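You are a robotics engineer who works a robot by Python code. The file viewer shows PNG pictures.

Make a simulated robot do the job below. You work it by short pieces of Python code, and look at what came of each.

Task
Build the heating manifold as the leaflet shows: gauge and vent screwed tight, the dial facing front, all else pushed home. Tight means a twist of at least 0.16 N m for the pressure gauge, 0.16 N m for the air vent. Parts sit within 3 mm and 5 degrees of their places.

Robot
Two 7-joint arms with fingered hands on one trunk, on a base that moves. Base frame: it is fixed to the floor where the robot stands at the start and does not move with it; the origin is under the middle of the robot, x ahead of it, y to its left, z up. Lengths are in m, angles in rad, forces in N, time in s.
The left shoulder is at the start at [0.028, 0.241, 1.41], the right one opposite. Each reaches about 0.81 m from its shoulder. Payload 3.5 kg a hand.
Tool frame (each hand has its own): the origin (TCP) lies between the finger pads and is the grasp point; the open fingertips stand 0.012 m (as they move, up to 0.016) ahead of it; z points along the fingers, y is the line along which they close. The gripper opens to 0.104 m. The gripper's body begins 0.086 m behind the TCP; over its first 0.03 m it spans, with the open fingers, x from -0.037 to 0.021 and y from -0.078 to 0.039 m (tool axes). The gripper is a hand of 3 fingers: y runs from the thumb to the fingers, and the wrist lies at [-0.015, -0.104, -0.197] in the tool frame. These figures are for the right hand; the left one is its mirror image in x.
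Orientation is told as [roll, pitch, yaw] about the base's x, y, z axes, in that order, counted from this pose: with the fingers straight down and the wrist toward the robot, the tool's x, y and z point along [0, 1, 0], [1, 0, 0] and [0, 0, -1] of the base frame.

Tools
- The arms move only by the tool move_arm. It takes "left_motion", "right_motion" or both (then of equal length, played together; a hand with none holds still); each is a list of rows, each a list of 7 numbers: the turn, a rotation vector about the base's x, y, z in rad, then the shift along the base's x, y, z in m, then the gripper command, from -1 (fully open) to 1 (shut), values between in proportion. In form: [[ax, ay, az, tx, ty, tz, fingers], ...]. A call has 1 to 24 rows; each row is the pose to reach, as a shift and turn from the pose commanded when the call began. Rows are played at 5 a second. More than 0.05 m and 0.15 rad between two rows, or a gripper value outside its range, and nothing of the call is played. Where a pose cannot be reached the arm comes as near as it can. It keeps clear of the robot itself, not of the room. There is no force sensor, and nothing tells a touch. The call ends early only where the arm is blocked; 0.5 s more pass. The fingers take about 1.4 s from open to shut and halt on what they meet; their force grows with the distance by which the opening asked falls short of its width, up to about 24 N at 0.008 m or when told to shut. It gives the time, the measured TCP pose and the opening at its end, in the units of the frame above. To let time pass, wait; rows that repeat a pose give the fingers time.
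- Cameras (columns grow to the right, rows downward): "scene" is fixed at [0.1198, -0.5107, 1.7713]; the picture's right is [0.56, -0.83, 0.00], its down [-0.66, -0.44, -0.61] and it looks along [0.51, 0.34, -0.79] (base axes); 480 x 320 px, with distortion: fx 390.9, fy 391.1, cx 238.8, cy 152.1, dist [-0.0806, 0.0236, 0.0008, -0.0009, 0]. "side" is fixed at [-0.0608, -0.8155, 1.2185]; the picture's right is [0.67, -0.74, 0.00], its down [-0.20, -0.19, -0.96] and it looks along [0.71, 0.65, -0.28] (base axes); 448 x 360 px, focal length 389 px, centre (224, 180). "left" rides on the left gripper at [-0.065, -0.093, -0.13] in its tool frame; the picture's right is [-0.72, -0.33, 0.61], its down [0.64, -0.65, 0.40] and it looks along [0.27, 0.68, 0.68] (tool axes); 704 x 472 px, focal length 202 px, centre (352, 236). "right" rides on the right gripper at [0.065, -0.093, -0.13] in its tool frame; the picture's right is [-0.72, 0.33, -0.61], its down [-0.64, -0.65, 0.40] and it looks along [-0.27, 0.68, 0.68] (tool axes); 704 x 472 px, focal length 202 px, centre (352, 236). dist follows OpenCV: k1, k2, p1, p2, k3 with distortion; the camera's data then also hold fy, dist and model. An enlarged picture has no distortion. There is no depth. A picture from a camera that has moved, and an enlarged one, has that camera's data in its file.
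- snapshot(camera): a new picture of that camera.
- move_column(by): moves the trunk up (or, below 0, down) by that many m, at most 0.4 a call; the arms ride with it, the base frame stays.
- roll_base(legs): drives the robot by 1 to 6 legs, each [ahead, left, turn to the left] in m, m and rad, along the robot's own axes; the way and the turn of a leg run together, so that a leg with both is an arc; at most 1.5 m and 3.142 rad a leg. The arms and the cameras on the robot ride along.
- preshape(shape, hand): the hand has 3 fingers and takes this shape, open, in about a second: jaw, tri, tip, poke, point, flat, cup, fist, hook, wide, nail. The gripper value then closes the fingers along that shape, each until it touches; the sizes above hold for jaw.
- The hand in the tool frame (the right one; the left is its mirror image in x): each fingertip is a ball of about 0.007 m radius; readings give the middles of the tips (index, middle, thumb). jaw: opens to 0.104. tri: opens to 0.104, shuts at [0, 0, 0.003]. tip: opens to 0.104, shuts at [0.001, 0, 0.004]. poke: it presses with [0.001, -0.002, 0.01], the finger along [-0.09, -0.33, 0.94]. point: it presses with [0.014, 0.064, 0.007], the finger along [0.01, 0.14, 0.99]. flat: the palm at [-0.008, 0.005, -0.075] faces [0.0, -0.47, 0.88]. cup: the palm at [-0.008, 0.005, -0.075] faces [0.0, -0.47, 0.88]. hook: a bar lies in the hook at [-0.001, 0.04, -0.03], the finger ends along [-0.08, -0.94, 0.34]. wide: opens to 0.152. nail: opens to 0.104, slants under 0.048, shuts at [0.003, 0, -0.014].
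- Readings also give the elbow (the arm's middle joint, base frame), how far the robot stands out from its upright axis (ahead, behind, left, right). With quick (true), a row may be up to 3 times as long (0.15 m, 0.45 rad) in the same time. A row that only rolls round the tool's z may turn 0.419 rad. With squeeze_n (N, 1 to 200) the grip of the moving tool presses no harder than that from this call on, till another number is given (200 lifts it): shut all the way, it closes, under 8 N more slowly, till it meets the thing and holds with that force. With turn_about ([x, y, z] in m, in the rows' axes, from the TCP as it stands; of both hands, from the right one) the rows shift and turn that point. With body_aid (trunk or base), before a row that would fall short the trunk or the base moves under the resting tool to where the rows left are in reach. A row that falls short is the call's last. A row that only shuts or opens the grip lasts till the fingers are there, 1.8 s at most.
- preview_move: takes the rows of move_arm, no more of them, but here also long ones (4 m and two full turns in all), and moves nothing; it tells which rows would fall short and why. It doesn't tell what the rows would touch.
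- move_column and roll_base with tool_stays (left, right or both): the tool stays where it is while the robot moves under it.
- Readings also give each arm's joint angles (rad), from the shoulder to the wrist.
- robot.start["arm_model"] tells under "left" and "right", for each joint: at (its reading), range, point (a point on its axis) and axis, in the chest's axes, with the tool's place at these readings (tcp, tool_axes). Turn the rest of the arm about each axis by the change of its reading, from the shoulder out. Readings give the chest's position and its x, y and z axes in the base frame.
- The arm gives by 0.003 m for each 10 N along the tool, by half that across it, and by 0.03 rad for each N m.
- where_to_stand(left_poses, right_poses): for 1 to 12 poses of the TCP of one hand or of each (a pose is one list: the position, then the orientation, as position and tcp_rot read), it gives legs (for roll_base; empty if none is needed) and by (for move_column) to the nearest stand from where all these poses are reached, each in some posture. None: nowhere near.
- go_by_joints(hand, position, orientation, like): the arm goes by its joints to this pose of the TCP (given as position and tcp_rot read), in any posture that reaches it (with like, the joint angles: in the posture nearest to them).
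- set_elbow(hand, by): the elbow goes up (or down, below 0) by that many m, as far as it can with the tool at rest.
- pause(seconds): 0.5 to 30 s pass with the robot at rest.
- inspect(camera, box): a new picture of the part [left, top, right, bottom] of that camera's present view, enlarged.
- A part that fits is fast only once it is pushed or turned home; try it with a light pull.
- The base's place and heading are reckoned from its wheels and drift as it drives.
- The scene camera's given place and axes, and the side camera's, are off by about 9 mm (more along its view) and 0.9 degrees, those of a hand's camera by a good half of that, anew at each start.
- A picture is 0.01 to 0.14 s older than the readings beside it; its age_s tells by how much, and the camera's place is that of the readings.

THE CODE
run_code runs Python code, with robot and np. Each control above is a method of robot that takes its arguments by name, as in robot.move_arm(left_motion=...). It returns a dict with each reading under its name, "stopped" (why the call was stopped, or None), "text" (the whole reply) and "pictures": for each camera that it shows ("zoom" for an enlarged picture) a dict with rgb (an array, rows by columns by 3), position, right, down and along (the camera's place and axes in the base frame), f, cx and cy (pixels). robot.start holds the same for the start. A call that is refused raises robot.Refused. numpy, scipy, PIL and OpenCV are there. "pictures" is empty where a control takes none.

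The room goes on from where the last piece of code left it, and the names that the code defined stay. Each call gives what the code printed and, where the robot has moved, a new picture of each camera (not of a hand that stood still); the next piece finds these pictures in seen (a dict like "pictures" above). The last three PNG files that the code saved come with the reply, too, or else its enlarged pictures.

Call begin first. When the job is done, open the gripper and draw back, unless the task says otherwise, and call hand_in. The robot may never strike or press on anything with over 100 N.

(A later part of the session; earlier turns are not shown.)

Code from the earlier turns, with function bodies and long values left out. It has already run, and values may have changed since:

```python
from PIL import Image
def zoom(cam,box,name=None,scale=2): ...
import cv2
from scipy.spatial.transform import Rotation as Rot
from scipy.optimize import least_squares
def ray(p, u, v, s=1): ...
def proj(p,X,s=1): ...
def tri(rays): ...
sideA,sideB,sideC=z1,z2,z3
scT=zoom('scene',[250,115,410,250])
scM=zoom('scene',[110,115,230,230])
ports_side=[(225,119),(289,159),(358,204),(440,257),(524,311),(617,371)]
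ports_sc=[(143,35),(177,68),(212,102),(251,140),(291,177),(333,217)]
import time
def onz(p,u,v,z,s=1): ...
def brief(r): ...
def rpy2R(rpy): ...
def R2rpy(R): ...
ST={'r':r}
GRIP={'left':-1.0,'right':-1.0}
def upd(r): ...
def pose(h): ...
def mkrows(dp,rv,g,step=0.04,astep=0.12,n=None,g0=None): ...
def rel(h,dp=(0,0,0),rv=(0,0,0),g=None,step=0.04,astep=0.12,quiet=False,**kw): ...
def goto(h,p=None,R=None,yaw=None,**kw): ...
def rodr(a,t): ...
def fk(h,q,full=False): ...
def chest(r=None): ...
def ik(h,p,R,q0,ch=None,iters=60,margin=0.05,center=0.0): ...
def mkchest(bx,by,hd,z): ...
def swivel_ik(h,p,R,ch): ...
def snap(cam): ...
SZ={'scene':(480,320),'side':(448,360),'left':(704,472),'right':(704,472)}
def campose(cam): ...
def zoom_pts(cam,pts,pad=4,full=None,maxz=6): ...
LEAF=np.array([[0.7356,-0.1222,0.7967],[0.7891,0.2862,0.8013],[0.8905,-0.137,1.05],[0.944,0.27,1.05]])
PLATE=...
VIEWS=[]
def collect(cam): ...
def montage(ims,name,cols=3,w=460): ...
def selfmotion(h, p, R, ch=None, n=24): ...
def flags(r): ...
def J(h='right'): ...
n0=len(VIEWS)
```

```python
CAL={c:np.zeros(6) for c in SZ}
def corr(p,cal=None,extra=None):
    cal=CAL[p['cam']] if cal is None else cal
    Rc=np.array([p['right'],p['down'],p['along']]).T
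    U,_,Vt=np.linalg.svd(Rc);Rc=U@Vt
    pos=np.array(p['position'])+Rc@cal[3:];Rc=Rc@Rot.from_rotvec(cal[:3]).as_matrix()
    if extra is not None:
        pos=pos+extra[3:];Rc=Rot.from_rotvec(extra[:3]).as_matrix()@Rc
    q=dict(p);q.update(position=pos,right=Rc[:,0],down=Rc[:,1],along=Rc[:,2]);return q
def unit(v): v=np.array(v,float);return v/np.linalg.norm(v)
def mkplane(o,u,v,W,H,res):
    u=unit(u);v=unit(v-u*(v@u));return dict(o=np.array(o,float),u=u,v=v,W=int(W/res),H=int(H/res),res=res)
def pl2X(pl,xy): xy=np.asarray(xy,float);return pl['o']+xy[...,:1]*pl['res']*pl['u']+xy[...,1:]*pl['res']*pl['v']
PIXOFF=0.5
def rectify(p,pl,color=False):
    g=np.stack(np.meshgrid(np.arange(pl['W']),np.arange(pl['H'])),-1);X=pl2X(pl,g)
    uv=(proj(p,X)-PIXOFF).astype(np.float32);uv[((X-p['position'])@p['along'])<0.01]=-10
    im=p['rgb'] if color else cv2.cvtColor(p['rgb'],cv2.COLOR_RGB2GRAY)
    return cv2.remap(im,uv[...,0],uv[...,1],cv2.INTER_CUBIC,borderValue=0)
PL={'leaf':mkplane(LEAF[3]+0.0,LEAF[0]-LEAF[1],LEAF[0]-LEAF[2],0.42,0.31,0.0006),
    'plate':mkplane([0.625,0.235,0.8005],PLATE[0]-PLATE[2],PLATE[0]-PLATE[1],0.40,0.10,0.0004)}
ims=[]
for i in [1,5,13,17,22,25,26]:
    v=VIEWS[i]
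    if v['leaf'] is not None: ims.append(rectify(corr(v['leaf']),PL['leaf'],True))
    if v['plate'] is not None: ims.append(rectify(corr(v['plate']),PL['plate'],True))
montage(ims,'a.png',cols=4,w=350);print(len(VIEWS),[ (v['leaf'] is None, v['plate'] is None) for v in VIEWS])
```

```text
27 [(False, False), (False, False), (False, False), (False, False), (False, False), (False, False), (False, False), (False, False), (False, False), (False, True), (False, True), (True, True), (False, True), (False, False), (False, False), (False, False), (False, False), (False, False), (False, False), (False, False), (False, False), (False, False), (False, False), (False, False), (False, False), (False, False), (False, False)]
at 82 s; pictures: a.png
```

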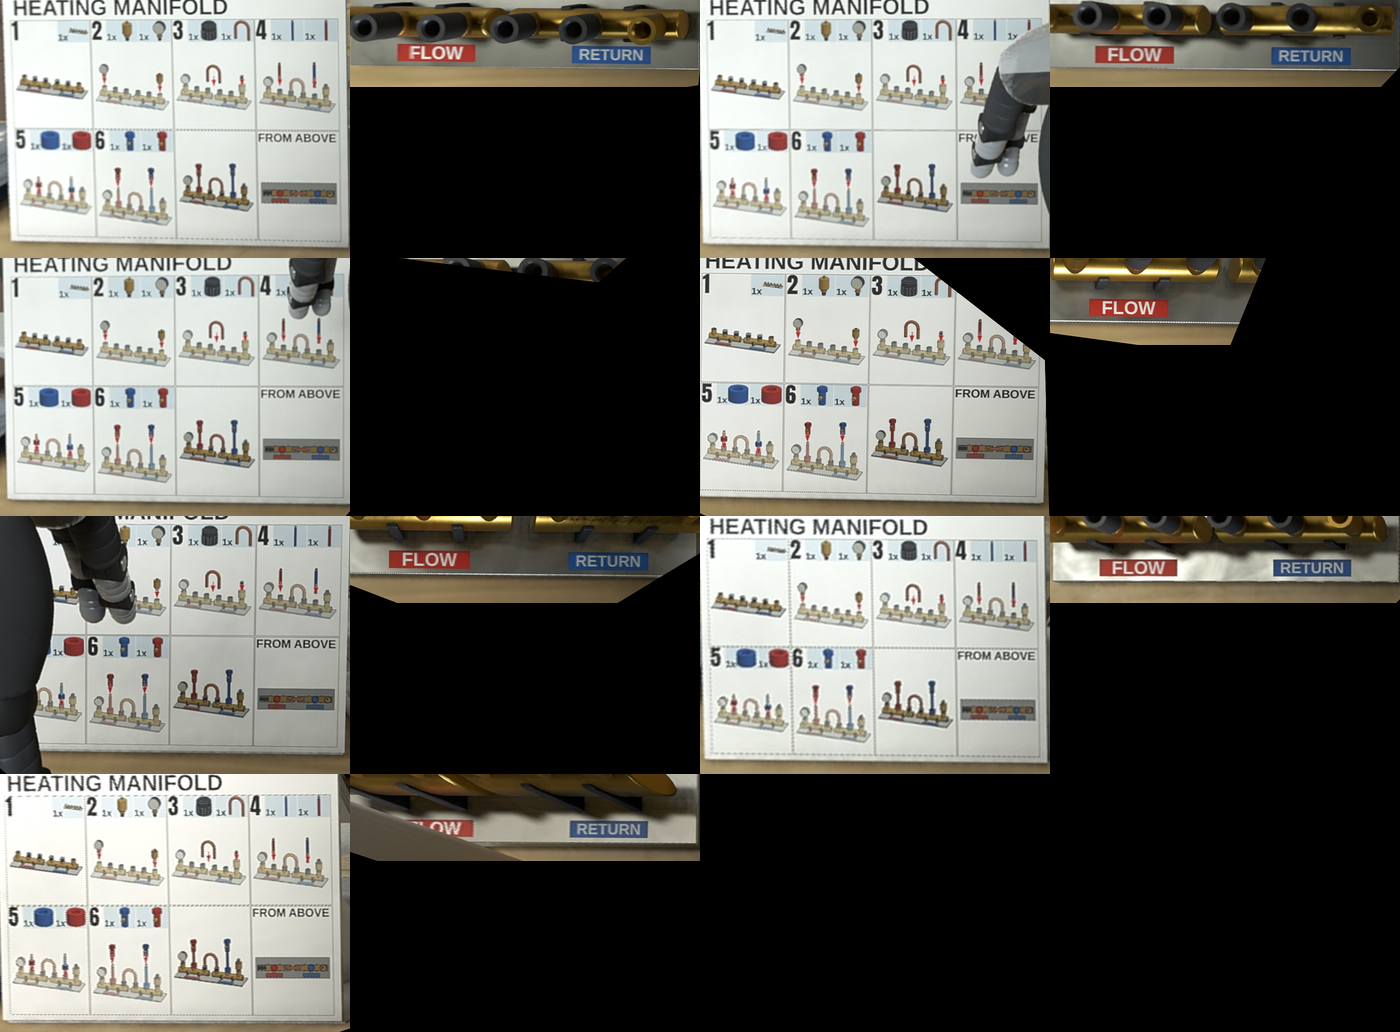

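```python
def subpix(c,x,y):
    def f(a,b,d): 
        den=a-2*b+d; return 0 if abs(den)<1e-9 else 0.5*(a-d)/den
    return x+f(c[y,x-1],c[y,x],c[y,x+1]),y+f(c[y-1,x],c[y,x],c[y+1,x])
def match(ref,img,pts,hw,sr,thr=0.8):
    out={};pad=sr+hw+2;I=cv2.copyMakeBorder(img,pad,pad,pad,pad,cv2.BORDER_CONSTANT,value=0)
    for k,(x,y) in enumerate(pts):
        T=ref[y-hw:y+hw+1,x-hw:x+hw+1];Sx=I[y+pad-hw-sr:y+pad+hw+sr+1,x+pad-hw-sr:x+pad+hw+sr+1]
        c=cv2.matchTemplate(Sx,T,cv2.TM_CCOEFF_NORMED);_,m,_,(a,b)=cv2.minMaxLoc(c)
        if m>thr and 0<a<2*sr and 0<b<2*sr and (Sx[b:b+2*hw+1,a:a+2*hw+1]==0).mean()<0.02:
            a,b=subpix(c,a,b);out[k]=(x+a-sr,y+b-sr)
    if len(out)>=4:
        ks=list(out);d=np.array([np.array(out[k])-pts[k] for k in ks]);ok=np.linalg.norm(d-np.median(d,0),axis=1)<max(3,sr*0.3)
        out={k:out[k] for k,o in zip(ks,ok) if o}
    return out
def blur(a): return cv2.GaussianBlur(a,(0,0),1.2)
EX=np.zeros((len(VIEWS),6))
def getobs(sr):
    obs=[];X0=[];REF={}
    for n,ri,hw in [('leaf',26,18),('plate',5,16)]:
        ref=blur(rectify(corr(VIEWS[ri][n],extra=EX[ri]),PL[n]))
        if n=='leaf':
            mask=np.zeros_like(ref);mask[25:-50,35:-35]=255
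            pts=cv2.goodFeaturesToTrack(ref,50,0.03,36,mask=mask,blockSize=13)[:,0].astype(int)
        else:
            col=rectify(corr(VIEWS[ri][n],extra=EX[ri]),PL[n],True).astype(int);pts=[]
            for m in [(col[...,0]>col[...,1]+60)&(abs(col[...,1]-col[...,2])<25),(col[...,2]>col[...,0]+50)]:
                nn,lab,stt,cen=cv2.connectedComponentsWithStats(m.astype(np.uint8));s=stt[1+np.argmax(stt[1:,4])]
                pts+=[(int(s[0]+s[2]*f),int(s[1]+s[3]/2)) for f in (0.15,0.29,0.43,0.57,0.71,0.85)]
            pts=np.array(pts);hw=21
        k0=len(X0);X0+=list(pl2X(PL[n],pts));REF[n]=(ref,pts,k0,hw)
        for i,v in enumerate(VIEWS):
            if v[n] is None: continue
            c=corr(v[n],extra=EX[i]);m=match(ref,blur(rectify(c,PL[n])),pts,hw,sr,0.8)
            if len(m)<3: continue
            for k,xy in m.items(): obs.append((i,n,k0+k,proj(c,pl2X(PL[n],np.array(xy)))))
    return obs,np.array(X0),REF
from scipy.sparse import lil_matrix
def BA(obs,X0):
    cams=list(SZ);nv=len(VIEWS);G={}
    for i,n,k,uv in obs: G.setdefault((i,n),[]).append((k,uv))
    G={g:(np.array([a for a,b in l]),np.array([b for a,b in l])) for g,l in G.items()}
    def un(x): return {c:x[6*j:6*j+6] for j,c in enumerate(cams)},x[24:24+6*nv].reshape(-1,6),x[24+6*nv:].reshape(-1,3)
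    sg=np.array([[.0012]*3+[.0006]*3 if v['cam'] in('left','right') else [1e-6]*6 for v in VIEWS])
    def res(x):
        cal,ex,X=un(x);o=[]
        for (i,n),(k,uv) in G.items():
            p=VIEWS[i][n];o.append(((proj(corr(p,cal[p['cam']],ex[i]),X[k])-uv)/0.5).ravel())
        o.append((ex/sg).ravel());o.append(x[:24]/0.015);o.append(((X-X0)/0.05).ravel())
        return np.concatenate(o)
    x0=np.concatenate([CAL[c] for c in cams]+[EX.ravel(),X0.ravel()]);N=len(res(x0));Sp=lil_matrix((N,len(x0)),dtype=int);r_=0
    for (i,n),(k,uv) in G.items():
        j=cams.index(VIEWS[i]['cam'])
        for kk in k:
            Sp[r_:r_+2,6*j:6*j+6]=1;Sp[r_:r_+2,24+6*i:30+6*i]=1;Sp[r_:r_+2,24+6*nv+3*kk:27+6*nv+3*kk]=1;r_+=2
    no=r_
    for a in list(range(24,24+6*nv))+list(range(24))+list(range(24+6*nv,len(x0))): Sp[r_,a]=1;r_+=1
    from scipy.optimize._numdiff import approx_derivative,group_columns
    grp=group_columns(Sp);x=x0.copy()
    for it in range(12):
        f=res(x);Jm=approx_derivative(res,x,method='2-point',abs_step=1e-7,sparsity=(Sp,grp)).toarray()
        w=np.ones(N)
        if it>1: w[:no]=1/(1+(f[:no]/2)**2)
        Hh=Jm.T@(Jm*w[:,None]);x=x-np.linalg.solve(Hh,Jm.T@(w*f))
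    f=res(x);print('n',no//2,'med px',np.median(abs(f[:no]))*0.5,'sd',np.sqrt(np.diag(np.linalg.inv(Hh)))[:24].reshape(4,6))
    return un(x)
t0=time.time()
obs,X0,REF=getobs(35);cal,EX,XF=BA(obs,X0);CAL.update(cal);print(CAL);print(EX.std(0),time.time()-t0)
print([sum(1 for o in obs if o[0]==i) for i in range(len(VIEWS))])
```

```text
n 987 med px 0.03364835083166895 sd [[0.0018 0.0017 0.001  0.0021 0.0022 0.0013]
 [0.0011 0.0012 0.0009 0.0014 0.0015 0.0012]
 [0.0011 0.0009 0.0009 0.0007 0.0006 0.0007]
 [0.0009 0.0009 0.0008 0.0006 0.0006 0.0006]]
{'scene': array([ 0.0012,  0.0037,  0.0052, -0.0037, -0.004 , -0.0157]), 'side': array([ 0.0035,  0.0032, -0.0047,  0.0008, -0.0061, -0.0087]), 'left': array([ 0.0008,  0.0072, -0.0064,  0.0012, -0.0015, -0.0054]), 'right': array([ 0.0097,  0.0054,  0.0009,  0.0027, -0.0019, -0.0033])}
[0.0005 0.0006 0.0006 0.0005 0.0003 0.0003] 6.866284132003784
[48, 62, 41, 49, 52, 56, 49, 47, 17, 3, 0, 0, 8, 49, 52, 20, 26, 43, 48, 33, 22, 15, 41, 41, 45, 62, 58]
at 82 s; pictures: none, as the robot has not moved
```

```python
def refit_plane(n,X):
    pl=PL[n];c=X.mean(0);nrm=np.linalg.svd(X-c)[2][2] if n=='leaf' else np.array([0,0,1.])
    o=pl['o']-nrm*((pl['o']-c)@nrm);u=unit(pl['u']-nrm*(pl['u']@nrm));v=pl['v']-nrm*(pl['v']@nrm);v=unit(v-u*(u@v))
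    pl.update(o=o,u=u,v=v);print(n,'rms',((X-c)@nrm).std(),nrm,c)
k0=REF['plate'][2];refit_plane('leaf',XF[:k0]);refit_plane('plate',XF[k0:]);print(XF[k0:])
obs,X0,REF=getobs(12);cal,EX,XF=BA(obs,X0);CAL.update(cal);print(CAL);print(EX.std(0))
k0=REF['plate'][2];refit_plane('leaf',XF[:k0]);refit_plane('plate',XF[k0:]);print(XF[k0:])
print(np.polyfit(XF[k0:,1],XF[k0:,0],1))
print((EX*1000).round(1)[:25])
```

```text
leaf rms 8.296049756150321e-05 [-0.8556  0.1328  0.5003] [0.8542 0.0787 0.9567]
plate rms 4.468063687364963e-05 [0. 0. 1.] [0.5237 0.054  0.8092]
[[ 0.5527  0.1816  0.8093]
 [ 0.5501  0.1696  0.8092]
 [ 0.5475  0.1576  0.8092]
 [ 0.5448  0.1456  0.8092]
 [ 0.5422  0.1335  0.8092]
 [ 0.5396  0.1215  0.8091]
 [ 0.508  -0.013   0.8092]
 [ 0.5053 -0.0254  0.8092]
 [ 0.5027 -0.0374  0.8092]
 [ 0.5    -0.0498  0.8092]
 [ 0.4974 -0.0618  0.8092]
 [ 0.4947 -0.0742  0.8092]]
n 1098 med px 0.029617613105472174 sd [[0.0016 0.0016 0.0009 0.002  0.002  0.0013]
 [0.001  0.0011 0.0009 0.0013 0.0014 0.0012]
 [0.001  0.0009 0.0009 0.0007 0.0006 0.0006]
 [0.0009 0.0008 0.0008 0.0006 0.0006 0.0006]]
{'scene': array([ 0.0012,  0.0036,  0.0052, -0.0037, -0.0043, -0.016 ]), 'side': array([ 0.0037,  0.0031, -0.0047,  0.0008, -0.0061, -0.0087]), 'left': array([ 0.0009,  0.0072, -0.0064,  0.001 , -0.0015, -0.0056]), 'right': array([ 0.0099,  0.0054,  0.001 ,  0.0028, -0.002 , -0.0035])}
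[0.0005 0.0006 0.0006 0.0005 0.0003 0.0003]
leaf rms 2.414291841571599e-05 [ 0.8554 -0.1326 -0.5007] [0.8422 0.0687 0.9392]
plate rms 6.338360694940378e-05 [0. 0. 1.] [0.5237 0.0541 0.8095]
[[ 0.5523  0.1816  0.8096]
 [ 0.5496  0.1696  0.8096]
 [ 0.547   0.1575  0.8096]
 [ 0.5444  0.1458  0.8096]
 [ 0.5417  0.1337  0.8096]
 [ 0.5391  0.1216  0.8095]
 [ 0.5083 -0.0129  0.8095]
 [ 0.5057 -0.025   0.8095]
 [ 0.503  -0.0372  0.8095]
 [ 0.5003 -0.0497  0.8095]
 [ 0.4976 -0.0618  0.8095]
 [ 0.495  -0.0739  0.8095]]
[0.2255 0.5115]
[[ 0.3 -0.8 -0.6  0.8 -0.1  0.3]
 [ 0.1  0.9 -1.1 -0.3 -0.9 -0.2]
 [ 0.5  0.5  0.2 -0.6 -0.2 -0.1]
 [-0.4 -1.3  1.1  0.3  0.1 -0.1]
 [ 0.6 -0.4 -1.3  1.1  0.5 -0.6]
 [-0.8  0.4  0.4 -0.4 -0.1 -0. ]
 [-1.1  0.3  1.1 -0.1  0.1 -0.2]
 [-0.2  1.3 -0.9 -0.6  0.   0.4]
 [ 0.3 -0.4  0.1 -0.1 -0.   0.3]
 [-0.4  0.7  0.7 -0.5  0.1 -0.3]
 [ 0.   0.   0.   0.   0.   0. ]
 [ 0.   0.   0.   0.   0.   0. ]
 [ 0.9 -0.5  0.8 -0.4  0.6  0.7]
 [ 0.7 -0.   0.5  0.2  0.4  0.2]
 [ 0.5  0.3 -0.7  0.1  0.4  0.1]
 [-0.4 -0.3  0.2  0.1 -0.3  0.1]
 [ 0.1 -1.1 -0.1  0.8  0.  -0.5]
 [ 0.4  0.6  0.3 -0.9 -0.   0.5]
 [ 0.6 -0.8  0.2  0.3  0.5  0.3]
 [-0.2 -0.1  0.1  0.4 -0.4  0. ]
 [-0.8 -0.4 -1.4 -0.1 -0.6  0. ]
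 [ 0.4  0.2  0.1  0.2  0.4 -0.2]
 [-0.3  1.1  0.2  0.  -0.  -0.5]
 [-0.5 -0.3 -0.3  0.3 -0.1 -0.2]
 [-0.3  0.4  0.5 -0.6 -0.5 -0. ]]
at 82 s; pictures: none, as the robot has not moved
```

```python
from PIL import ImageDraw,ImageFont
def rerun_tri():
    for p,c in [(sideA,'side'),(sideB,'side'),(sideC,'side'),(scT,'scene'),(scM,'scene')]: p['cam']=c
    Pt=[tri([ray(corr(sideC),*a,2),ray(corr(scM),*b)]) for a,b in zip(ports_side,ports_sc)]
    D={}
    for n,pp,a,b in [('redvalve',sideA,(255,255),(120,80)),('bluevalve',sideA,(413,314),(167,113)),('Utop',sideA,(418,130),(160,32)),('bluepipe',sideA,(661,76),(238,57)),('redpipe',sideA,(819,211),(278,101)),('redcollar',sideA,(542,498),(201,162)),('cap',sideA,(677,574),(235,194)),('vent',sideB,(406,240),(321,151)),('gauge',sideB,(580,372),(365,202)),('bluecollar',sideB,(558,546),(354,257))]:
        X,e=tri([ray(corr(pp),*a,2),ray(corr(scT),*b)]);D[n]=X;print(n,X,round(e[0],4))
    for X,e in Pt: print(X,round(e[0],4))
    return np.array([x for x,e in Pt]),D
PORT,PART=rerun_tri()
def ticks(im,pl,x0,y0,ysign,lab=''):
    # x0,y0: mm value at top-left pixel
    im=Image.fromarray(im);d=ImageDraw.Draw(im);s=0.001/pl['res']
    for k in range(int(np.ceil(x0)),int(x0+pl['W']/s)+1):
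        x=(k-x0)*s;L=12 if k%10==0 else 8 if k%5==0 else 3
        d.line([(x,0),(x,L)],fill=(0,255,0));d.line([(x,pl['H']-L),(x,pl['H'])],fill=(0,255,0))
        if k%10==0: d.text((x+2,11),str(k),fill=(0,255,0))
    for j in range(-1,int(pl['H']/s)+2):
        k=int(round(y0))+ysign*j;y=(k-y0)*ysign*s;L=12 if k%10==0 else 8 if k%5==0 else 3
        d.line([(0,y),(L,y)],fill=(0,255,0));d.line([(pl['W']-L,y),(pl['W'],y)],fill=(0,255,0))
        if k%10==0: d.text((13,y-5),str(k),fill=(0,255,0))
    d.text((40,pl['H']-26),lab,fill=(255,255,0));return im
def vplane(c,X,w,h,res):
    a=np.array(X)-c['position'];a[2]=0;a=unit(a);u=np.array([a[1],-a[0],0])
    return mkplane(np.array(X)-u*w/2+[0,0,h/2],u,np.array([0,0,-1.]),w,h,res)
def vview(c,X,w=0.07,h=0.1,res=0.0002,over=None,gain=1):
    pl=vplane(c,X,w,h,res);im=np.clip(rectify(c,pl,True).astype(float)*gain,0,255).astype(np.uint8)
    im=ticks(im,pl,-w/2*1000,(X[2]+h/2)*1000,-1,'%s right=(%.2f,%.2f)'%(c['cam'],*pl['u'][:2]))
    if over is not None: drawon(im,c,pl,over)
    return im
def hview(c,X,w=0.05,res=0.00015,over=None,gain=1):
    pl=mkplane(np.array(X)+[w/2,w/2,0],np.array([0,-1.,0]),np.array([-1.,0,0]),w,w,res)
    im=np.clip(rectify(c,pl,True).astype(float)*gain,0,255).astype(np.uint8)
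    im=ticks(im,pl,-w/2*1000,w/2*1000,-1,c['cam']+' up=+x right=-y')
    if over is not None: drawon(im,c,pl,over)
    return im
def drawon(im,c,pl,P,col=(0,255,255)):
    d=ImageDraw.Draw(im);n=np.cross(pl['u'],pl['v']);D=np.atleast_2d(P)-c['position']
    Q=c['position']+D*(((pl['o']-c['position'])@n)/(D@n))[:,None]-pl['o']
    for x,y in zip(Q@pl['u']/pl['res'],Q@pl['v']/pl['res']): d.rectangle([x-.5,y-.5,x+.5,y+.5],fill=col)
def row(ims,name):
    M=Image.new('RGB',(sum(i.width for i in ims),max(i.height for i in ims)));x=0
    for i in ims: M.paste(i,(x,0));x+=i.width
    if name: M.save(name)
    return M
def col_(ims,name):
    M=Image.new('RGB',(max(i.width for i in ims),sum(i.height for i in ims)));y=0
    for i in ims: M.paste(i,(0,y));y+=i.height
    M.save(name)
def box3(X,w,h): return np.array(X)+np.array([[a*w/2,b*w/2,c*h/2] for a in(-1,1) for b in(-1,1) for c in(-1,1)])
def zc(cam,X,w=0.05,h=0.08,full=None):
    z=zoom_pts(cam,box3(X,w,h),pad=1,full=full);return None if z is None else corr(z)
ims=[];ims2=[]
for n in ['gauge','vent','redpipe','bluepipe']:
    X=PART[n].copy();X[2]=0.875;ims.append(vview(zc('side',X,0.05,0.15),X,0.07,0.16,0.00022,gain=1.3))
for n in ['redvalve','bluevalve','redcollar','cap']:
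    X=PART[n].copy();X[2]=0.84;ims2.append(vview(zc('side',X,0.05,0.09),X,0.06,0.09,0.00018,gain=1.3))
row(ims,'a.png');row(ims2,'b.png')
```

```text
redvalve [ 0.7805 -0.2131  0.8699] 0.0006
bluevalve [ 0.7672 -0.288   0.8702] 0.0003
Utop [ 0.8552 -0.2279  0.9021] 0.0021
bluepipe [ 0.8312 -0.3383  0.9491] 0.0002
redpipe [ 0.822  -0.4016  0.9187] 0.0005
redcollar [ 0.7548 -0.3486  0.8261] 0.0002
cap [ 0.7393 -0.4048  0.8223] 0.0008
vent [ 0.8126 -0.4701  0.8802] 0.0002
gauge [ 0.7885 -0.5401  0.8611] 0.0002
bluecollar [ 0.7359 -0.5574  0.8263] 0.0001
[0.598  0.2047 0.8742] 0.0
[0.5828 0.1399 0.8749] 0.0
[0.5685 0.0771 0.8744] 0.0
[0.5537 0.0105 0.8735] 0.0004
[ 0.5402 -0.0525  0.8732] 0.0001
[ 0.5257 -0.1165  0.8731] 0.0004
at 82 s; pictures: a.png, b.png
```

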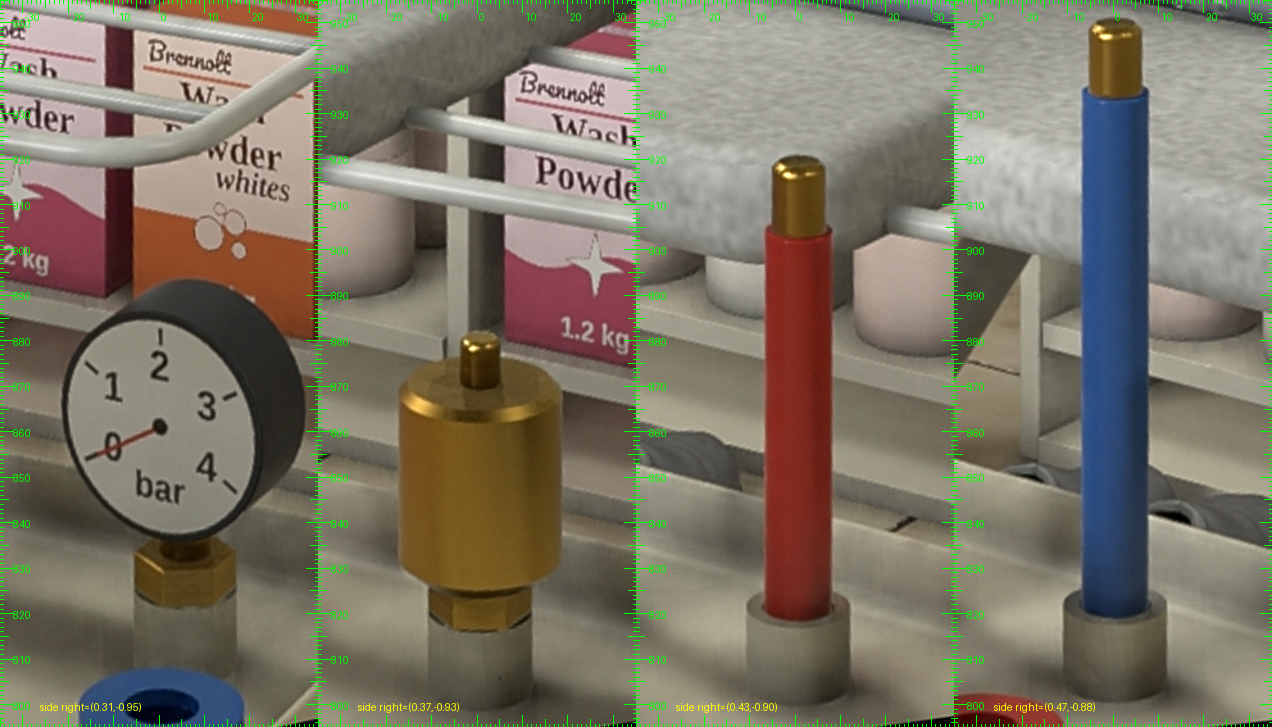

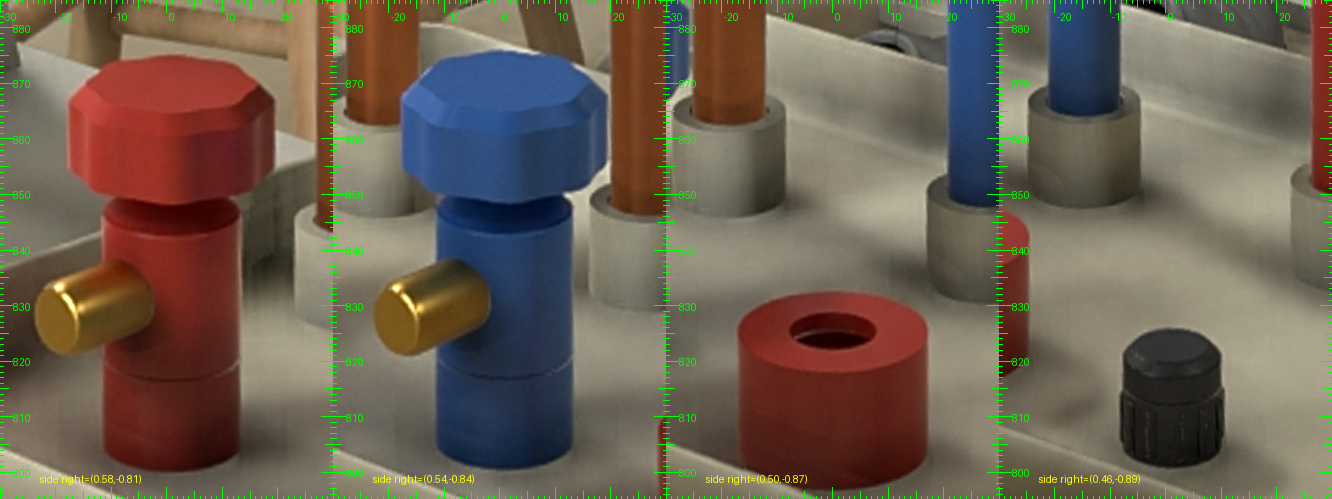

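```python
def vw(i,n='plate'): return corr(VIEWS[i][n],extra=EX[i])
rows=[]
for i in [3,14,22]:
    rows.append(row([hview(vw(i),np.r_[P[:2],0.874],0.04,0.00018,gain=1.3) for P in PORT],None))
col_(rows,'a.png')
row([vview(zc('side',np.r_[PORT[k][:2],0.85],0.05,0.08),np.r_[PORT[k][:2],0.85],0.06,0.09,0.00018,gain=1.3) for k in (0,1,4,5)],'b.png')
```

```text
at 82 s; pictures: a.png, b.png
```

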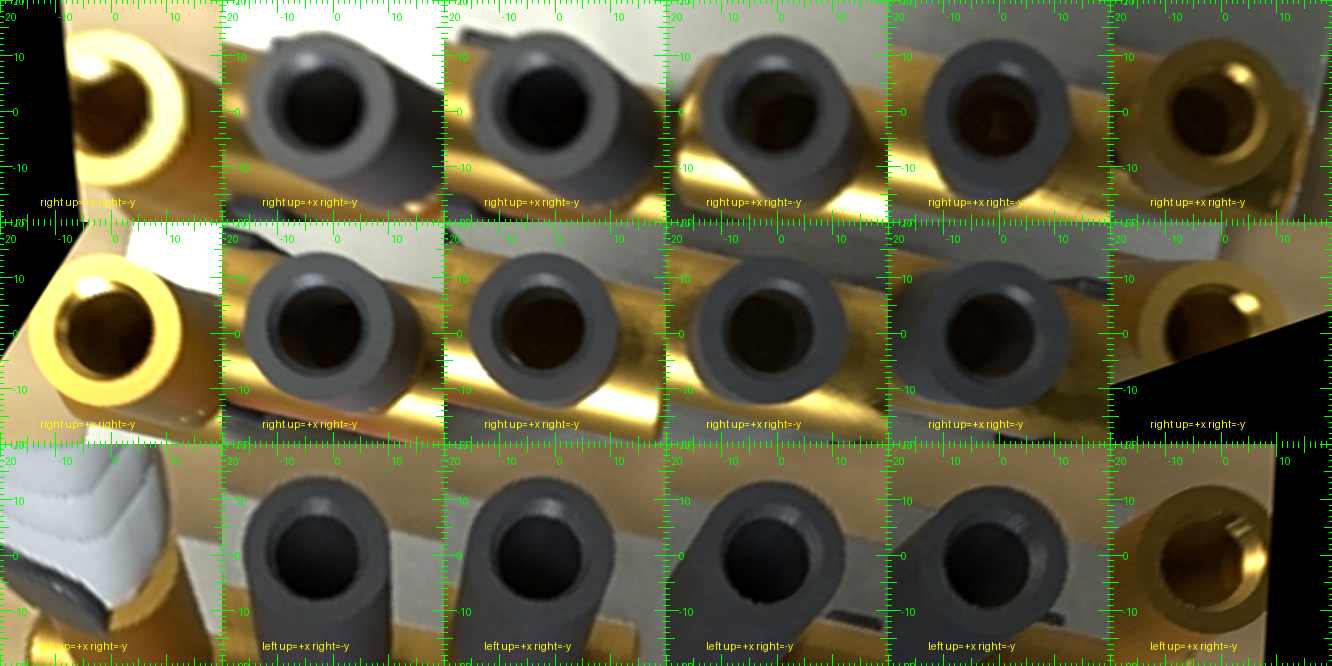

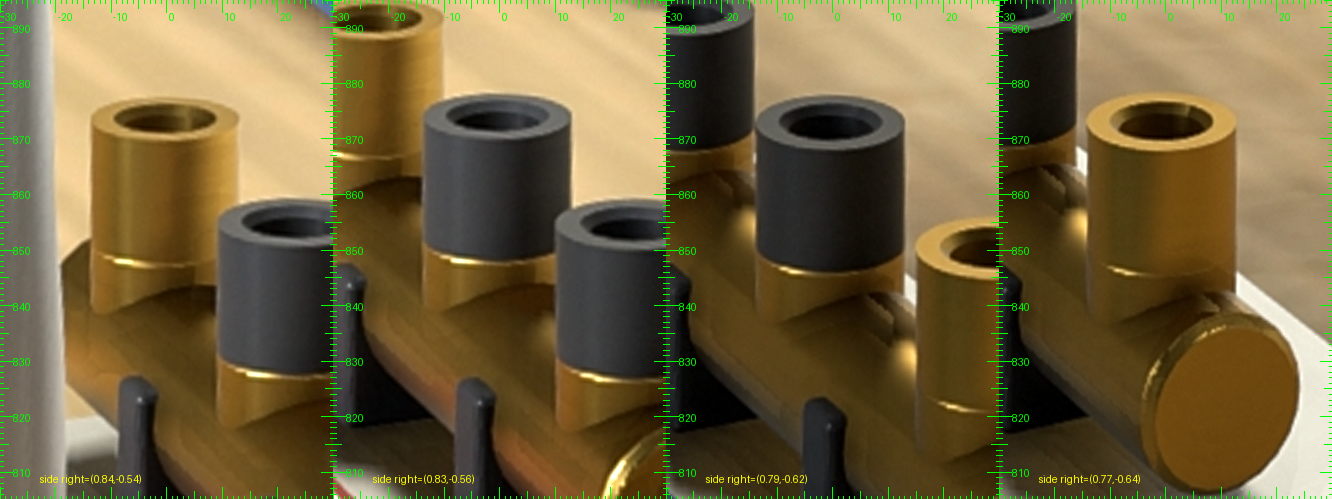

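```python
from scipy.ndimage import map_coordinates
def basis(a):
    a=unit(a);e1=unit(np.cross([0,1.,0],a)) if abs(a[1])<0.9 else unit(np.cross([1.,0,0],a));return e1,np.cross(a,e1),a
def circ(C,r,a=(0,0,1),n=36,cam=None,part='all'):
    e1,e2,a=basis(a);C=np.array(C,float)
    if part=='all': t=np.linspace(0,2*np.pi,n,endpoint=False)
    else:
        d=cam['position']-C;t0=np.arctan2(d@e2,d@e1);t=t0+np.linspace(-1.2,1.2,n//2)+(np.pi if part=='far' else 0)
    return C+r*(np.outer(np.cos(t),e1)+np.outer(np.sin(t),e2)),np.outer(-np.sin(t),e1)+np.outer(np.cos(t),e2)
def sil(C,r,z0,z1,cam,a=(0,0,1),n=10,sides=(-1,1)):
    e1,e2,a=basis(a);C=np.array(C,float);d=cam['position']-C;d=d-a*(d@a);D=np.linalg.norm(d);d/=D;s=np.cross(a,d)
    ca=r/D;sa=np.sqrt(1-ca*ca);P=[]
    for sg in sides: P.append(C+r*(ca*d+sg*sa*s)+np.outer(np.linspace(z0,z1,n),a))
    P=np.vstack(P);return P,np.tile(a,(len(P),1))
def cat(*L): return np.vstack([l[0] for l in L]),np.vstack([l[1] for l in L])
def findedges(c,P,T,rmm):
    if 'sm' not in c: c['sm']=cv2.GaussianBlur(np.sqrt(c['rgb'].astype(np.float32)*255),(0,0),0.8)
    uv=proj(c,P);t=proj(c,P+T*1e-4)-uv;t/=np.linalg.norm(t,axis=1)[:,None]+1e-12;nr=np.stack([-t[:,1],t[:,0]],1)
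    sc=c['f']/np.median((P-c['position'])@c['along'])/1000;R=max(2.5,rmm*sc);s=np.arange(-R,R+.01,0.25)
    pr=0
    for k in(-2,-1,0,1,2):
        Q=uv[:,None]+nr[:,None]*s[None,:,None]+t[:,None]*k-PIXOFF
        pr=pr+np.stack([map_coordinates(c['sm'][...,j],[Q[...,1],Q[...,0]],order=1,mode='nearest') for j in range(3)],-1)/5
    g=np.linalg.norm(pr[:,4:]-pr[:,:-4],axis=2);ss=s[2:-2];gw=g*np.exp(-0.5*(ss/R)**2);i=gw.argmax(1);gm=g[np.arange(len(g)),i]
    H,W=c['rgb'].shape[:2];ok=(gm>3.5)&(i>0)&(i<len(ss)-1)&(uv[:,0]>3)&(uv[:,1]>3)&(uv[:,0]<W-3)&(uv[:,1]<H-3)
    return uv+nr*ss[i][:,None],nr,ok,sc
def efit(model,x0,cams,rs=(2.5,1.2,0.7),prior=None,verbose=True):
    x=np.array(x0,float);x00=x.copy();pr=np.full(len(x),0.02) if prior is None else np.array(prior,float)
    for rmm in rs:
        E=[findedges(c,*model(x,c),rmm) for c in cams]
        def res(y): return np.concatenate([((proj(c,model(y,c)[0])-e[0])*e[1]).sum(1)[e[2]]/e[3] for c,e in zip(cams,E)]+[(y-x00)/pr*0.3])
        o=least_squares(res,x,loss='cauchy',f_scale=max(0.15,rmm*0.2),x_scale=1e-3,diff_step=None);x=o.x
    f=o.fun[:-len(x)]
    if verbose: print('fit',x,'n',len(f),'/',sum(len(e[2]) for e in E),'med mm %.2f'%np.median(abs(f)),'inl %.2f'%(abs(f)<0.3).mean())
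    return x
def portmodel(x,c): return cat(circ(x[:3],x[3],cam=c,part='far'),circ(x[:3],x[3],cam=c,part='near',n=16),sil(x[:3],x[3],-0.016,-0.002,c,n=5))
cs=[vw(i) for i in range(len(VIEWS)) if VIEWS[i]['plate'] is not None]
PF=[]
for k in range(6):
    cc=[c for c in cs if (PORT[k]-c['position'])@c['along']>0.05]
    PF.append(efit(portmodel,np.r_[PORT[k][:2]+[0.0005,0.0015],0.874,0.0132],cc))
PF=np.array(PF);print(np.linalg.norm(np.diff(PF[:,:2],axis=0),axis=1),np.degrees(np.arctan(np.polyfit(PF[:,1],PF[:,0],1)[0])))
col_([row([hview(vw(i),P[:3],0.04,0.00018,gain=1.3,over=circ(P[:3],P[3])[0]) for P in PF],None) for i in [3,14,22]],'a.png')
```

```text
fit [0.5987 0.2064 0.8732 0.0134] n 527 / 828 med mm 0.20 inl 0.80
fit [0.5841 0.143  0.8732 0.0134] n 636 / 828 med mm 0.17 inl 0.82
fit [0.5697 0.0795 0.8731 0.0134] n 650 / 828 med mm 0.16 inl 0.82
fit [0.5542 0.0112 0.8731 0.0134] n 667 / 828 med mm 0.15 inl 0.81
fit [ 0.5398 -0.0522  0.873   0.0134] n 608 / 828 med mm 0.13 inl 0.83
fit [ 0.5254 -0.1156  0.873   0.0134] n 555 / 828 med mm 0.15 inl 0.84
[0.065  0.0651 0.07   0.065  0.065 ] 12.820650896489589
at 82 s; pictures: a.png
```

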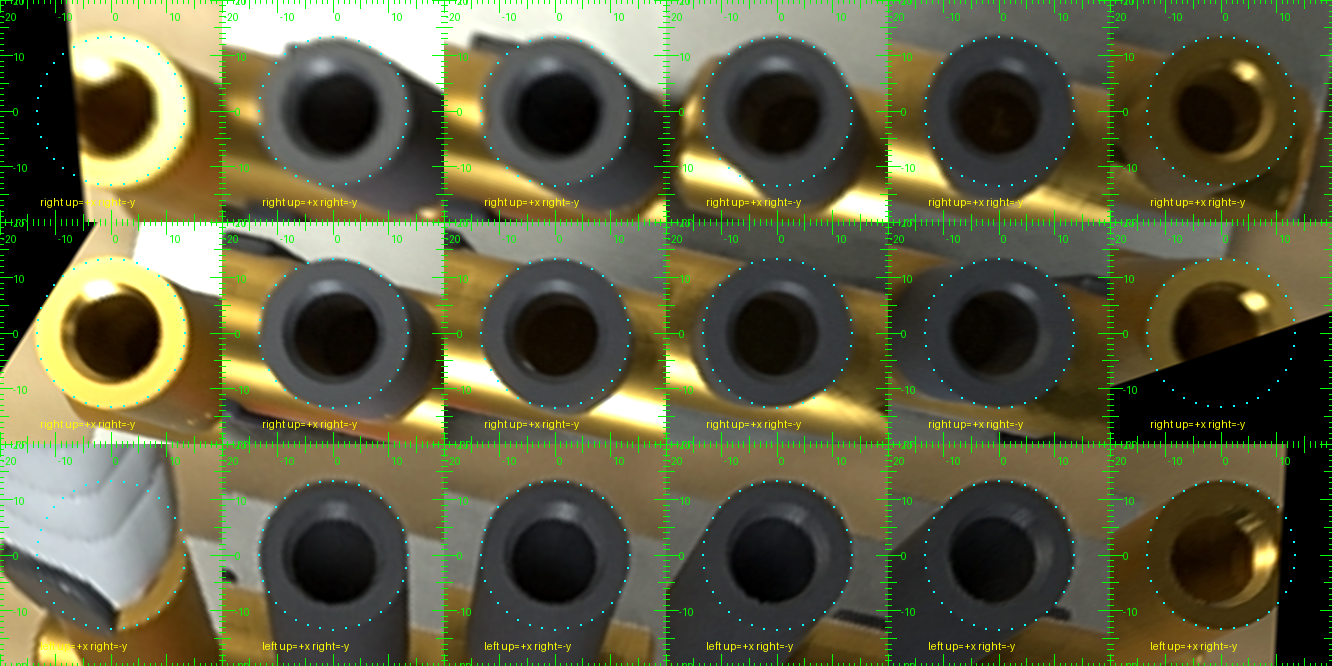

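```python
PORT=PF[:,:3].copy();PORT[:,2]=0.8731;YAW=-np.radians(12.82)
ts=[vw(i,'tray') for i in [0,8,9,10,11,12,13] ]
ts+= [zc('side',[0.79,-0.27,0.87],0.15,0.15),zc('side',[0.79,-0.48,0.87],0.15,0.15)]
def cylm(z0,z1):
    return lambda x,c: sil([x[0],x[1],0],x[2],z0,z1,c,n=14)
def topm(h):
    return lambda x,c: cat(circ(x[:3],x[3],cam=c,part='far'),circ(x[:3],x[3],cam=c,part='near',n=16),sil(x[:3],x[3],-h,-0.002,c,n=6))
FIT={}
for n,z0,z1,r_ in [('vent',0.835,0.863,0.0177),('redpipe',0.83,0.90,0.0073),('bluepipe',0.83,0.93,0.0073),('redvalve',0.808,0.845,0.0123),('bluevalve',0.808,0.845,0.0123),('cap',0.807,0.818,0.009)]:
    print(n);FIT[n]=efit(cylm(z0,z1),[*PART[n][:2],r_],ts)
for n in ['redcollar','bluecollar']:
    print(n);FIT[n]=efit(topm(0.017),[*PART[n],0.017],ts)
ex=np.array([np.cos(YAW),np.sin(YAW),0]);ey=np.array([-np.sin(YAW),np.cos(YAW),0])
def Um(x,c):
    e=np.array([-np.sin(x[2]),np.cos(x[2]),0]);C=np.array([x[0],x[1],0])
    return cat(sil(C+e*x[3],x[4],0.828,0.86,c),sil(C-e*x[3],x[4],0.828,0.86,c))
FIT['U']=efit(Um,[0.855,-0.228,YAW,0.035,0.0073],ts,prior=[.02,.02,.3,.02,.02])
def gaugem(x,c):
    a=np.array([-np.cos(x[3]),-np.sin(x[3]),0]);C=x[:3]
    return cat(circ(C+a*x[5],x[4],a),circ(C-a*x[5],x[4],a,cam=c,part='near'),sil(C,x[4],-x[5]*0.8,x[5]*0.8,c,a,n=5))
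FIT['gauge']=efit(gaugem,[0.7985,-0.5423,0.861,YAW,0.025,0.01],ts,prior=[.02,.02,.02,.3,.02,.02])
g=FIT['gauge']
row([vview(c,g[:3],0.08,0.1,0.00025,over=gaugem(g,c)[0],gain=1.4) for c in [ts[2],ts[3],ts[5],ts[-1]]],'a.png')
X=np.array([*FIT['U'][:2],0.86])
row([vview(c,X,0.11,0.12,0.00025,over=Um(FIT['U'],c)[0],gain=1.4) for c in [ts[1],ts[5],ts[-2]]],'b.png')
```

```text
vent
fit [ 0.8111 -0.4714  0.0175] n 183 / 252 med mm 0.34 inl 0.47
redpipe
fit [ 0.822  -0.4023  0.007 ] n 232 / 252 med mm 0.25 inl 0.59
bluepipe
fit [ 0.8322 -0.3381  0.0071] n 252 / 252 med mm 0.22 inl 0.64
redvalve
fit [ 0.7809 -0.2134  0.0119] n 177 / 252 med mm 0.30 inl 0.51
bluevalve
fit [ 0.7692 -0.2874  0.0122] n 172 / 252 med mm 0.27 inl 0.56
cap
fit [ 0.7401 -0.4056  0.0091] n 221 / 252 med mm 0.29 inl 0.52
redcollar
fit [ 0.7539 -0.3488  0.8258  0.0169] n 320 / 342 med mm 0.21 inl 0.70
bluecollar
fit [ 0.736  -0.5578  0.8259  0.0171] n 188 / 342 med mm 0.24 inl 0.58
fit [ 0.8544 -0.229  -0.2129  0.0325  0.0072] n 129 / 360 med mm 0.40 inl 0.47
fit [ 0.7993 -0.5424  0.8616 -0.1662  0.0232  0.0118] n 353 / 576 med mm 0.34 inl 0.46
at 82 s; pictures: a.png, b.png
```

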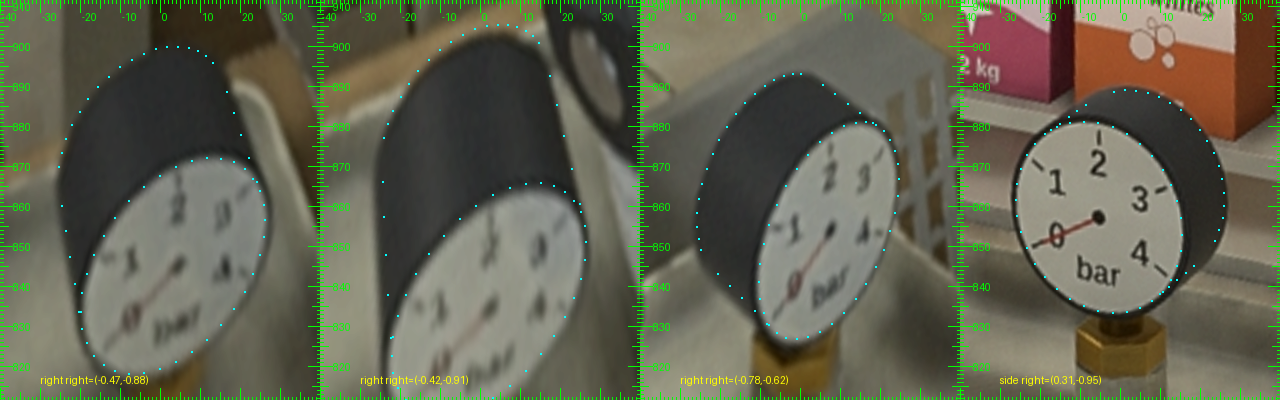

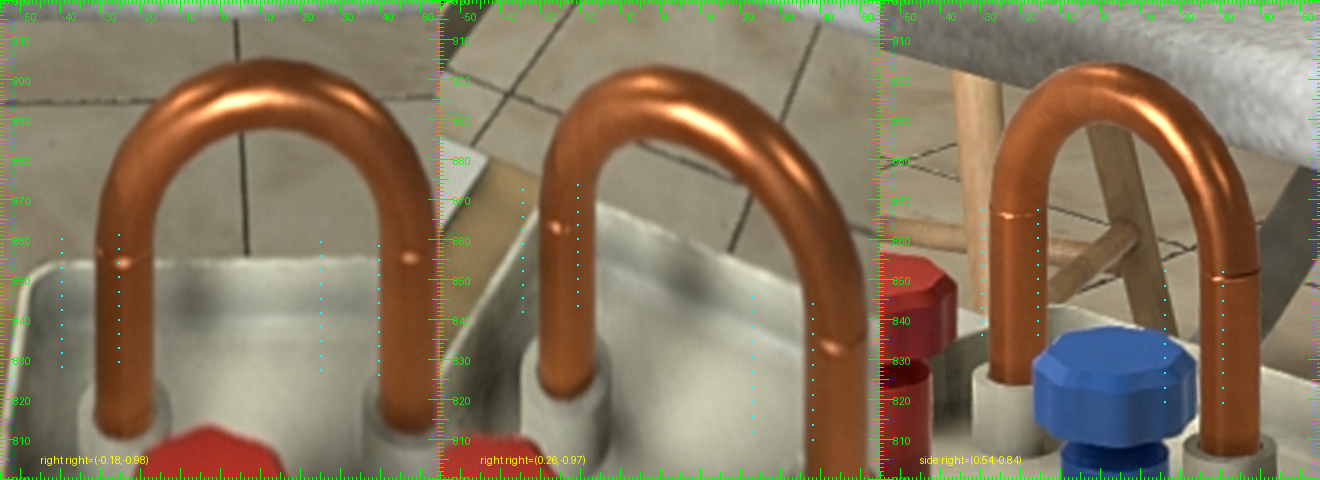

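```python
FIT['U']=efit(Um,[0.849,-0.239,-0.16,0.035,0.007],ts,prior=[.02,.02,.3,.02,.02],rs=(4,2.5,1.2,0.7))
def yawrange(h,p,ch,y0,q0):
    q,e,el=ik(h,p,rpy2R([0,0,y0]),q0,ch,iters=80,center=0.3)
    if e>5e-4: return None
    out=[]
    for sg in(-1,1):
        qq=q.copy();y=y0
        while abs(y-y0)<3.2:
            q2,e,el=ik(h,p,rpy2R([0,0,y+sg*0.1]),qq,ch,iters=15,center=0.1)
            if e>5e-4 or abs(q2-qq).max()>0.6: break
            qq=q2;y+=sg*0.1
        out.append(round(y,2))
    return out
qr=[1.2,0.4,-1.0,1.7,0.8,-1.4,0.8];ql=[1.0,0.7,-0.6,1.7,1.2,-1.4,0]
for z in [1.2,1.28,1.36]:
    for b in [(0.125,-0.12,0.304),(0.15,0.0,0.304),(0.16,0.08,0.304),(0.125,-0.12,0.7),(0.125,-0.12,0.0)]:
        ch=mkchest(*b,z)
        print(z,b,'R p1',yawrange('right',[*PORT[0][:2],0.915],ch,1.0,qr),'L p1',yawrange('left',[*PORT[0][:2],0.915],ch,0.0,ql),'R p6',yawrange('right',[*PORT[5][:2],0.91],ch,0.6,qr),'L p6',yawrange('left',[*PORT[5][:2],0.91],ch,-0.6,ql))
```

```text
fit [ 0.8474 -0.2393 -0.1621  0.0349  0.007 ] n 299 / 360 med mm 0.25 inl 0.56
1.2 (0.125, -0.12, 0.304) R p1 [0.4, 1.7] L p1 [-2.2, 2.8] R p6 [-0.8, 3.8] L p6 [-2.7, 0.9]
1.2 (0.15, 0.0, 0.304) R p1 [-0.8, 2.8] L p1 [-3.2, 2.3] R p6 None L p6 [-2.0, -0.2]
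1.2 (0.16, 0.08, 0.304) R p1 [-1.4, 4.2] L p1 [-3.2, 2.0] R p6 None L p6 None
1.2 (0.125, -0.12, 0.7) R p1 [-0.9, 2.7] L p1 [-1.0, 1.5] R p6 None L p6 [-1.3, -0.3]
1.2 (0.125, -0.12, 0.0) R p1 None L p1 [-3.2, 2.1] R p6 [-1.3, 3.8] L p6 [-3.8, 1.3]
1.28 (0.125, -0.12, 0.304) R p1 [0.8, 1.2] L p1 [-1.6, 2.3] R p6 [-1.0, 3.8] L p6 [-2.4, 0.9]
1.28 (0.15, 0.0, 0.304) R p1 [-0.6, 2.4] L p1 [-2.3, 2.4] R p6 [0.6, 3.8] L p6 [-1.8, -0.1]
1.28 (0.16, 0.08, 0.304) R p1 [-1.7, 3.2] L p1 [-2.4, 2.0] R p6 None L p6 None
1.28 (0.125, -0.12, 0.7) R p1 [-0.5, 2.3] L p1 [-0.7, 1.2] R p6 None L p6 [-1.1, -0.1]
1.28 (0.125, -0.12, 0.0) R p1 None L p1 [-3.2, 2.3] R p6 [-1.4, 3.8] L p6 [-3.8, 0.8]
1.36 (0.125, -0.12, 0.304) R p1 None L p1 [-1.2, 1.8] R p6 [-1.3, 3.8] L p6 [-2.0, 0.8]
1.36 (0.15, 0.0, 0.304) R p1 [-0.3, 2.0] L p1 [-1.7, 1.8] R p6 [-1.6, 3.8] L p6 [-1.5, -0.2]
1.36 (0.16, 0.08, 0.304) R p1 [-1.1, 2.5] L p1 [-1.9, 1.5] R p6 [-1.8, 3.8] L p6 None
1.36 (0.125, -0.12, 0.7) R p1 [-0.1, 1.9] L p1 [-0.2, 0.8] R p6 [-1.3, 3.8] L p6 [-0.8, -0.2]
1.36 (0.125, -0.12, 0.0) R p1 None L p1 [-2.0, 2.6] R p6 [-1.2, 2.8] L p6 [-2.9, 1.3]
at 82 s; pictures: none, as the robot has not moved
```

```python
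def gv(w): return float(np.clip(1-2*w/0.104,-1,1))
def grip(h,w=None,g=None,**kw):
    GRIP[h]=gv(w) if g is None else g
    r=upd(robot.move_arm(**{h+'_motion':[[0,0,0,0,0,0,GRIP[h]]]},**kw))
    print(h,'grip',r[h+'_grip_width'],r[h+'_fingertips'],r[h+'_position'],r[h+'_tcp_rot'],flags(r),r['stopped']);return r
def tips(h):
    p,R=pose(h);return p+np.array(ST['r'][h+'_fingertips'])@R.T
def tiny(): Image.new('RGB',(8,8)).save('t.png')
G=FIT['gauge'][:3].copy()
goto('right',[G[0],G[1],0.97],yaw=-0.162);J()
grip('right',0.055)
goto('right',[G[0],G[1],0.905],yaw=-0.162,step=0.02);J()
cR=zc('right',G+[0,0,0.01],0.08,0.1);cS=zc('side',G+[0,0,0.02],0.08,0.12)
row([vview(c,G+[0,0,0.02],0.12,0.12,0.00025,over=np.vstack([gaugem(FIT['gauge'],c)[0],tips('right')]),gain=1.4) for c in [cR,cS]],'a.png')
```

```text
right [0.7986, -0.5422, 0.9706] [-0.007, 0.007, -0.16] 0.1036 t 83.2
[1.124, 1.384, -0.981, 1.386, 1.161, -1.002, 0.522] [0.4207, -0.5861, 1.1695] [0.1686, -0.1074, 1.203]
right grip 0.0545 [[0.006, 0.0339, 0.0045], [-0.0113, 0.0348, 0.0032], [-0.0006, -0.035, 0.0027]] [0.7985, -0.5423, 0.9707] [-0.007, 0.003, -0.16] [] None
right [0.7998, -0.545, 0.9023] [0.001, -0.002, -0.163] 0.0549 t 86.0
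[0.995, 1.346, -1.025, 1.323, 1.127, -0.817, 0.567] [0.4205, -0.5836, 1.1521] [0.1687, -0.1074, 1.203]
at 86 s; pictures: scene, right, side, a.png
```

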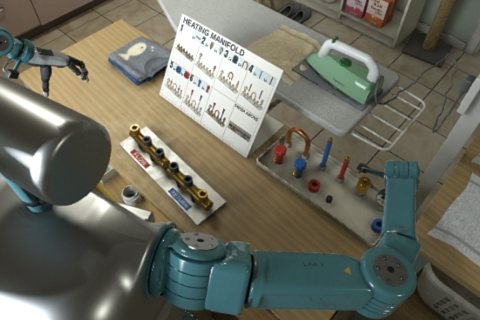

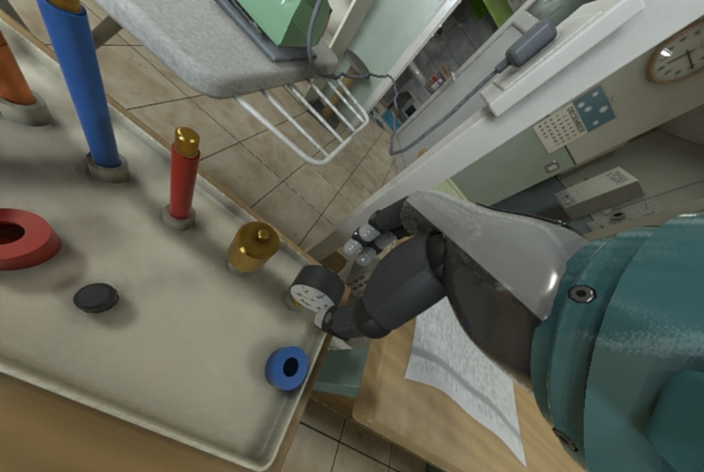

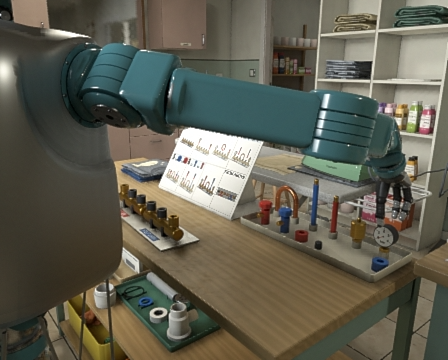

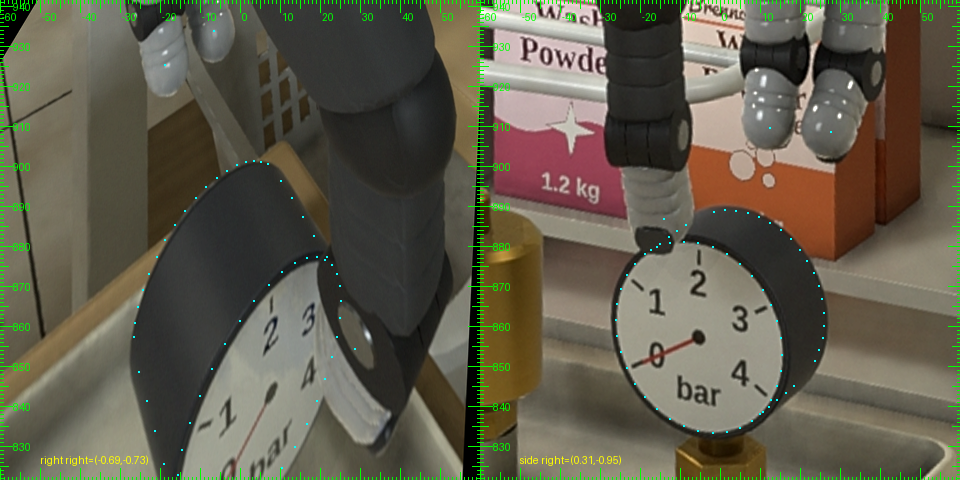

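```python
CMD={h:list(pose(h)) for h in('left','right')};LOG=[]
def sync(h): CMD[h]=list(pose(h))
def err(h):
    p,R=pose(h);return np.r_[(p-CMD[h][0]),Rot.from_matrix(R@CMD[h][1].T).as_rotvec()]*1000
def mv(h,p=None,R=None,yaw=None,d=None,g=None,step=0.04,astep=0.12,quiet=False,**kw):
    p0,Rc=CMD[h]
    if yaw is not None: R=rpy2R([0,0,yaw])
    if R is None: R=Rc
    p=p0.copy() if p is None else np.array(p,float)
    if d is not None: p=p+np.array(d)
    r=rel(h,p-p0,Rot.from_matrix(R@Rc.T).as_rotvec(),g=g,step=step,astep=astep,quiet=True,**kw)
    CMD[h]=[p,R];e=err(h);LOG.append((h,p,R2rpy(R),e))
    if np.linalg.norm(e[:3])>6 or np.linalg.norm(e[3:])>40: ST['bad']=True
    if not quiet or ST['bad']: print(h,'cmd',p,R2rpy(R).round(3),'err',e.round(1),'w',r[h+'_grip_width'])
    if ST['bad']: 
        sync(h);raise RuntimeError('move fell short')
    return r
CMD['right'][0]=CMD['right'][0]+np.array([-0.0002,0.001,0.001])
mv('right',[G[0],G[1],0.885],yaw=-0.162,step=0.01)
mv('right',[G[0],G[1],0.866],step=0.01)
cR=zc('right',G+[0,0,0.0],0.08,0.08);cS=zc('side',G+[0,0,0.0],0.08,0.1)
row([vview(c,G+[0,0,0.0],0.12,0.12,0.00025,over=np.vstack([gaugem(FIT['gauge'],c)[0],tips('right')]),gain=1.4) for c in [cR,cS]],'a.png')
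```

```text
right cmd [ 0.7993 -0.5424  0.885 ] [ 0.     0.    -0.162] err [-0.1 -0.2  0.5  0.7 -2.1  1. ] w 0.0549
right cmd [ 0.7993 -0.5424  0.866 ] [ 0.     0.    -0.162] err [ 0.8  0.  -0.3  0.7 -2.1 -1. ] w 0.0549
at 88 s; pictures: scene, right, side, a.png
```

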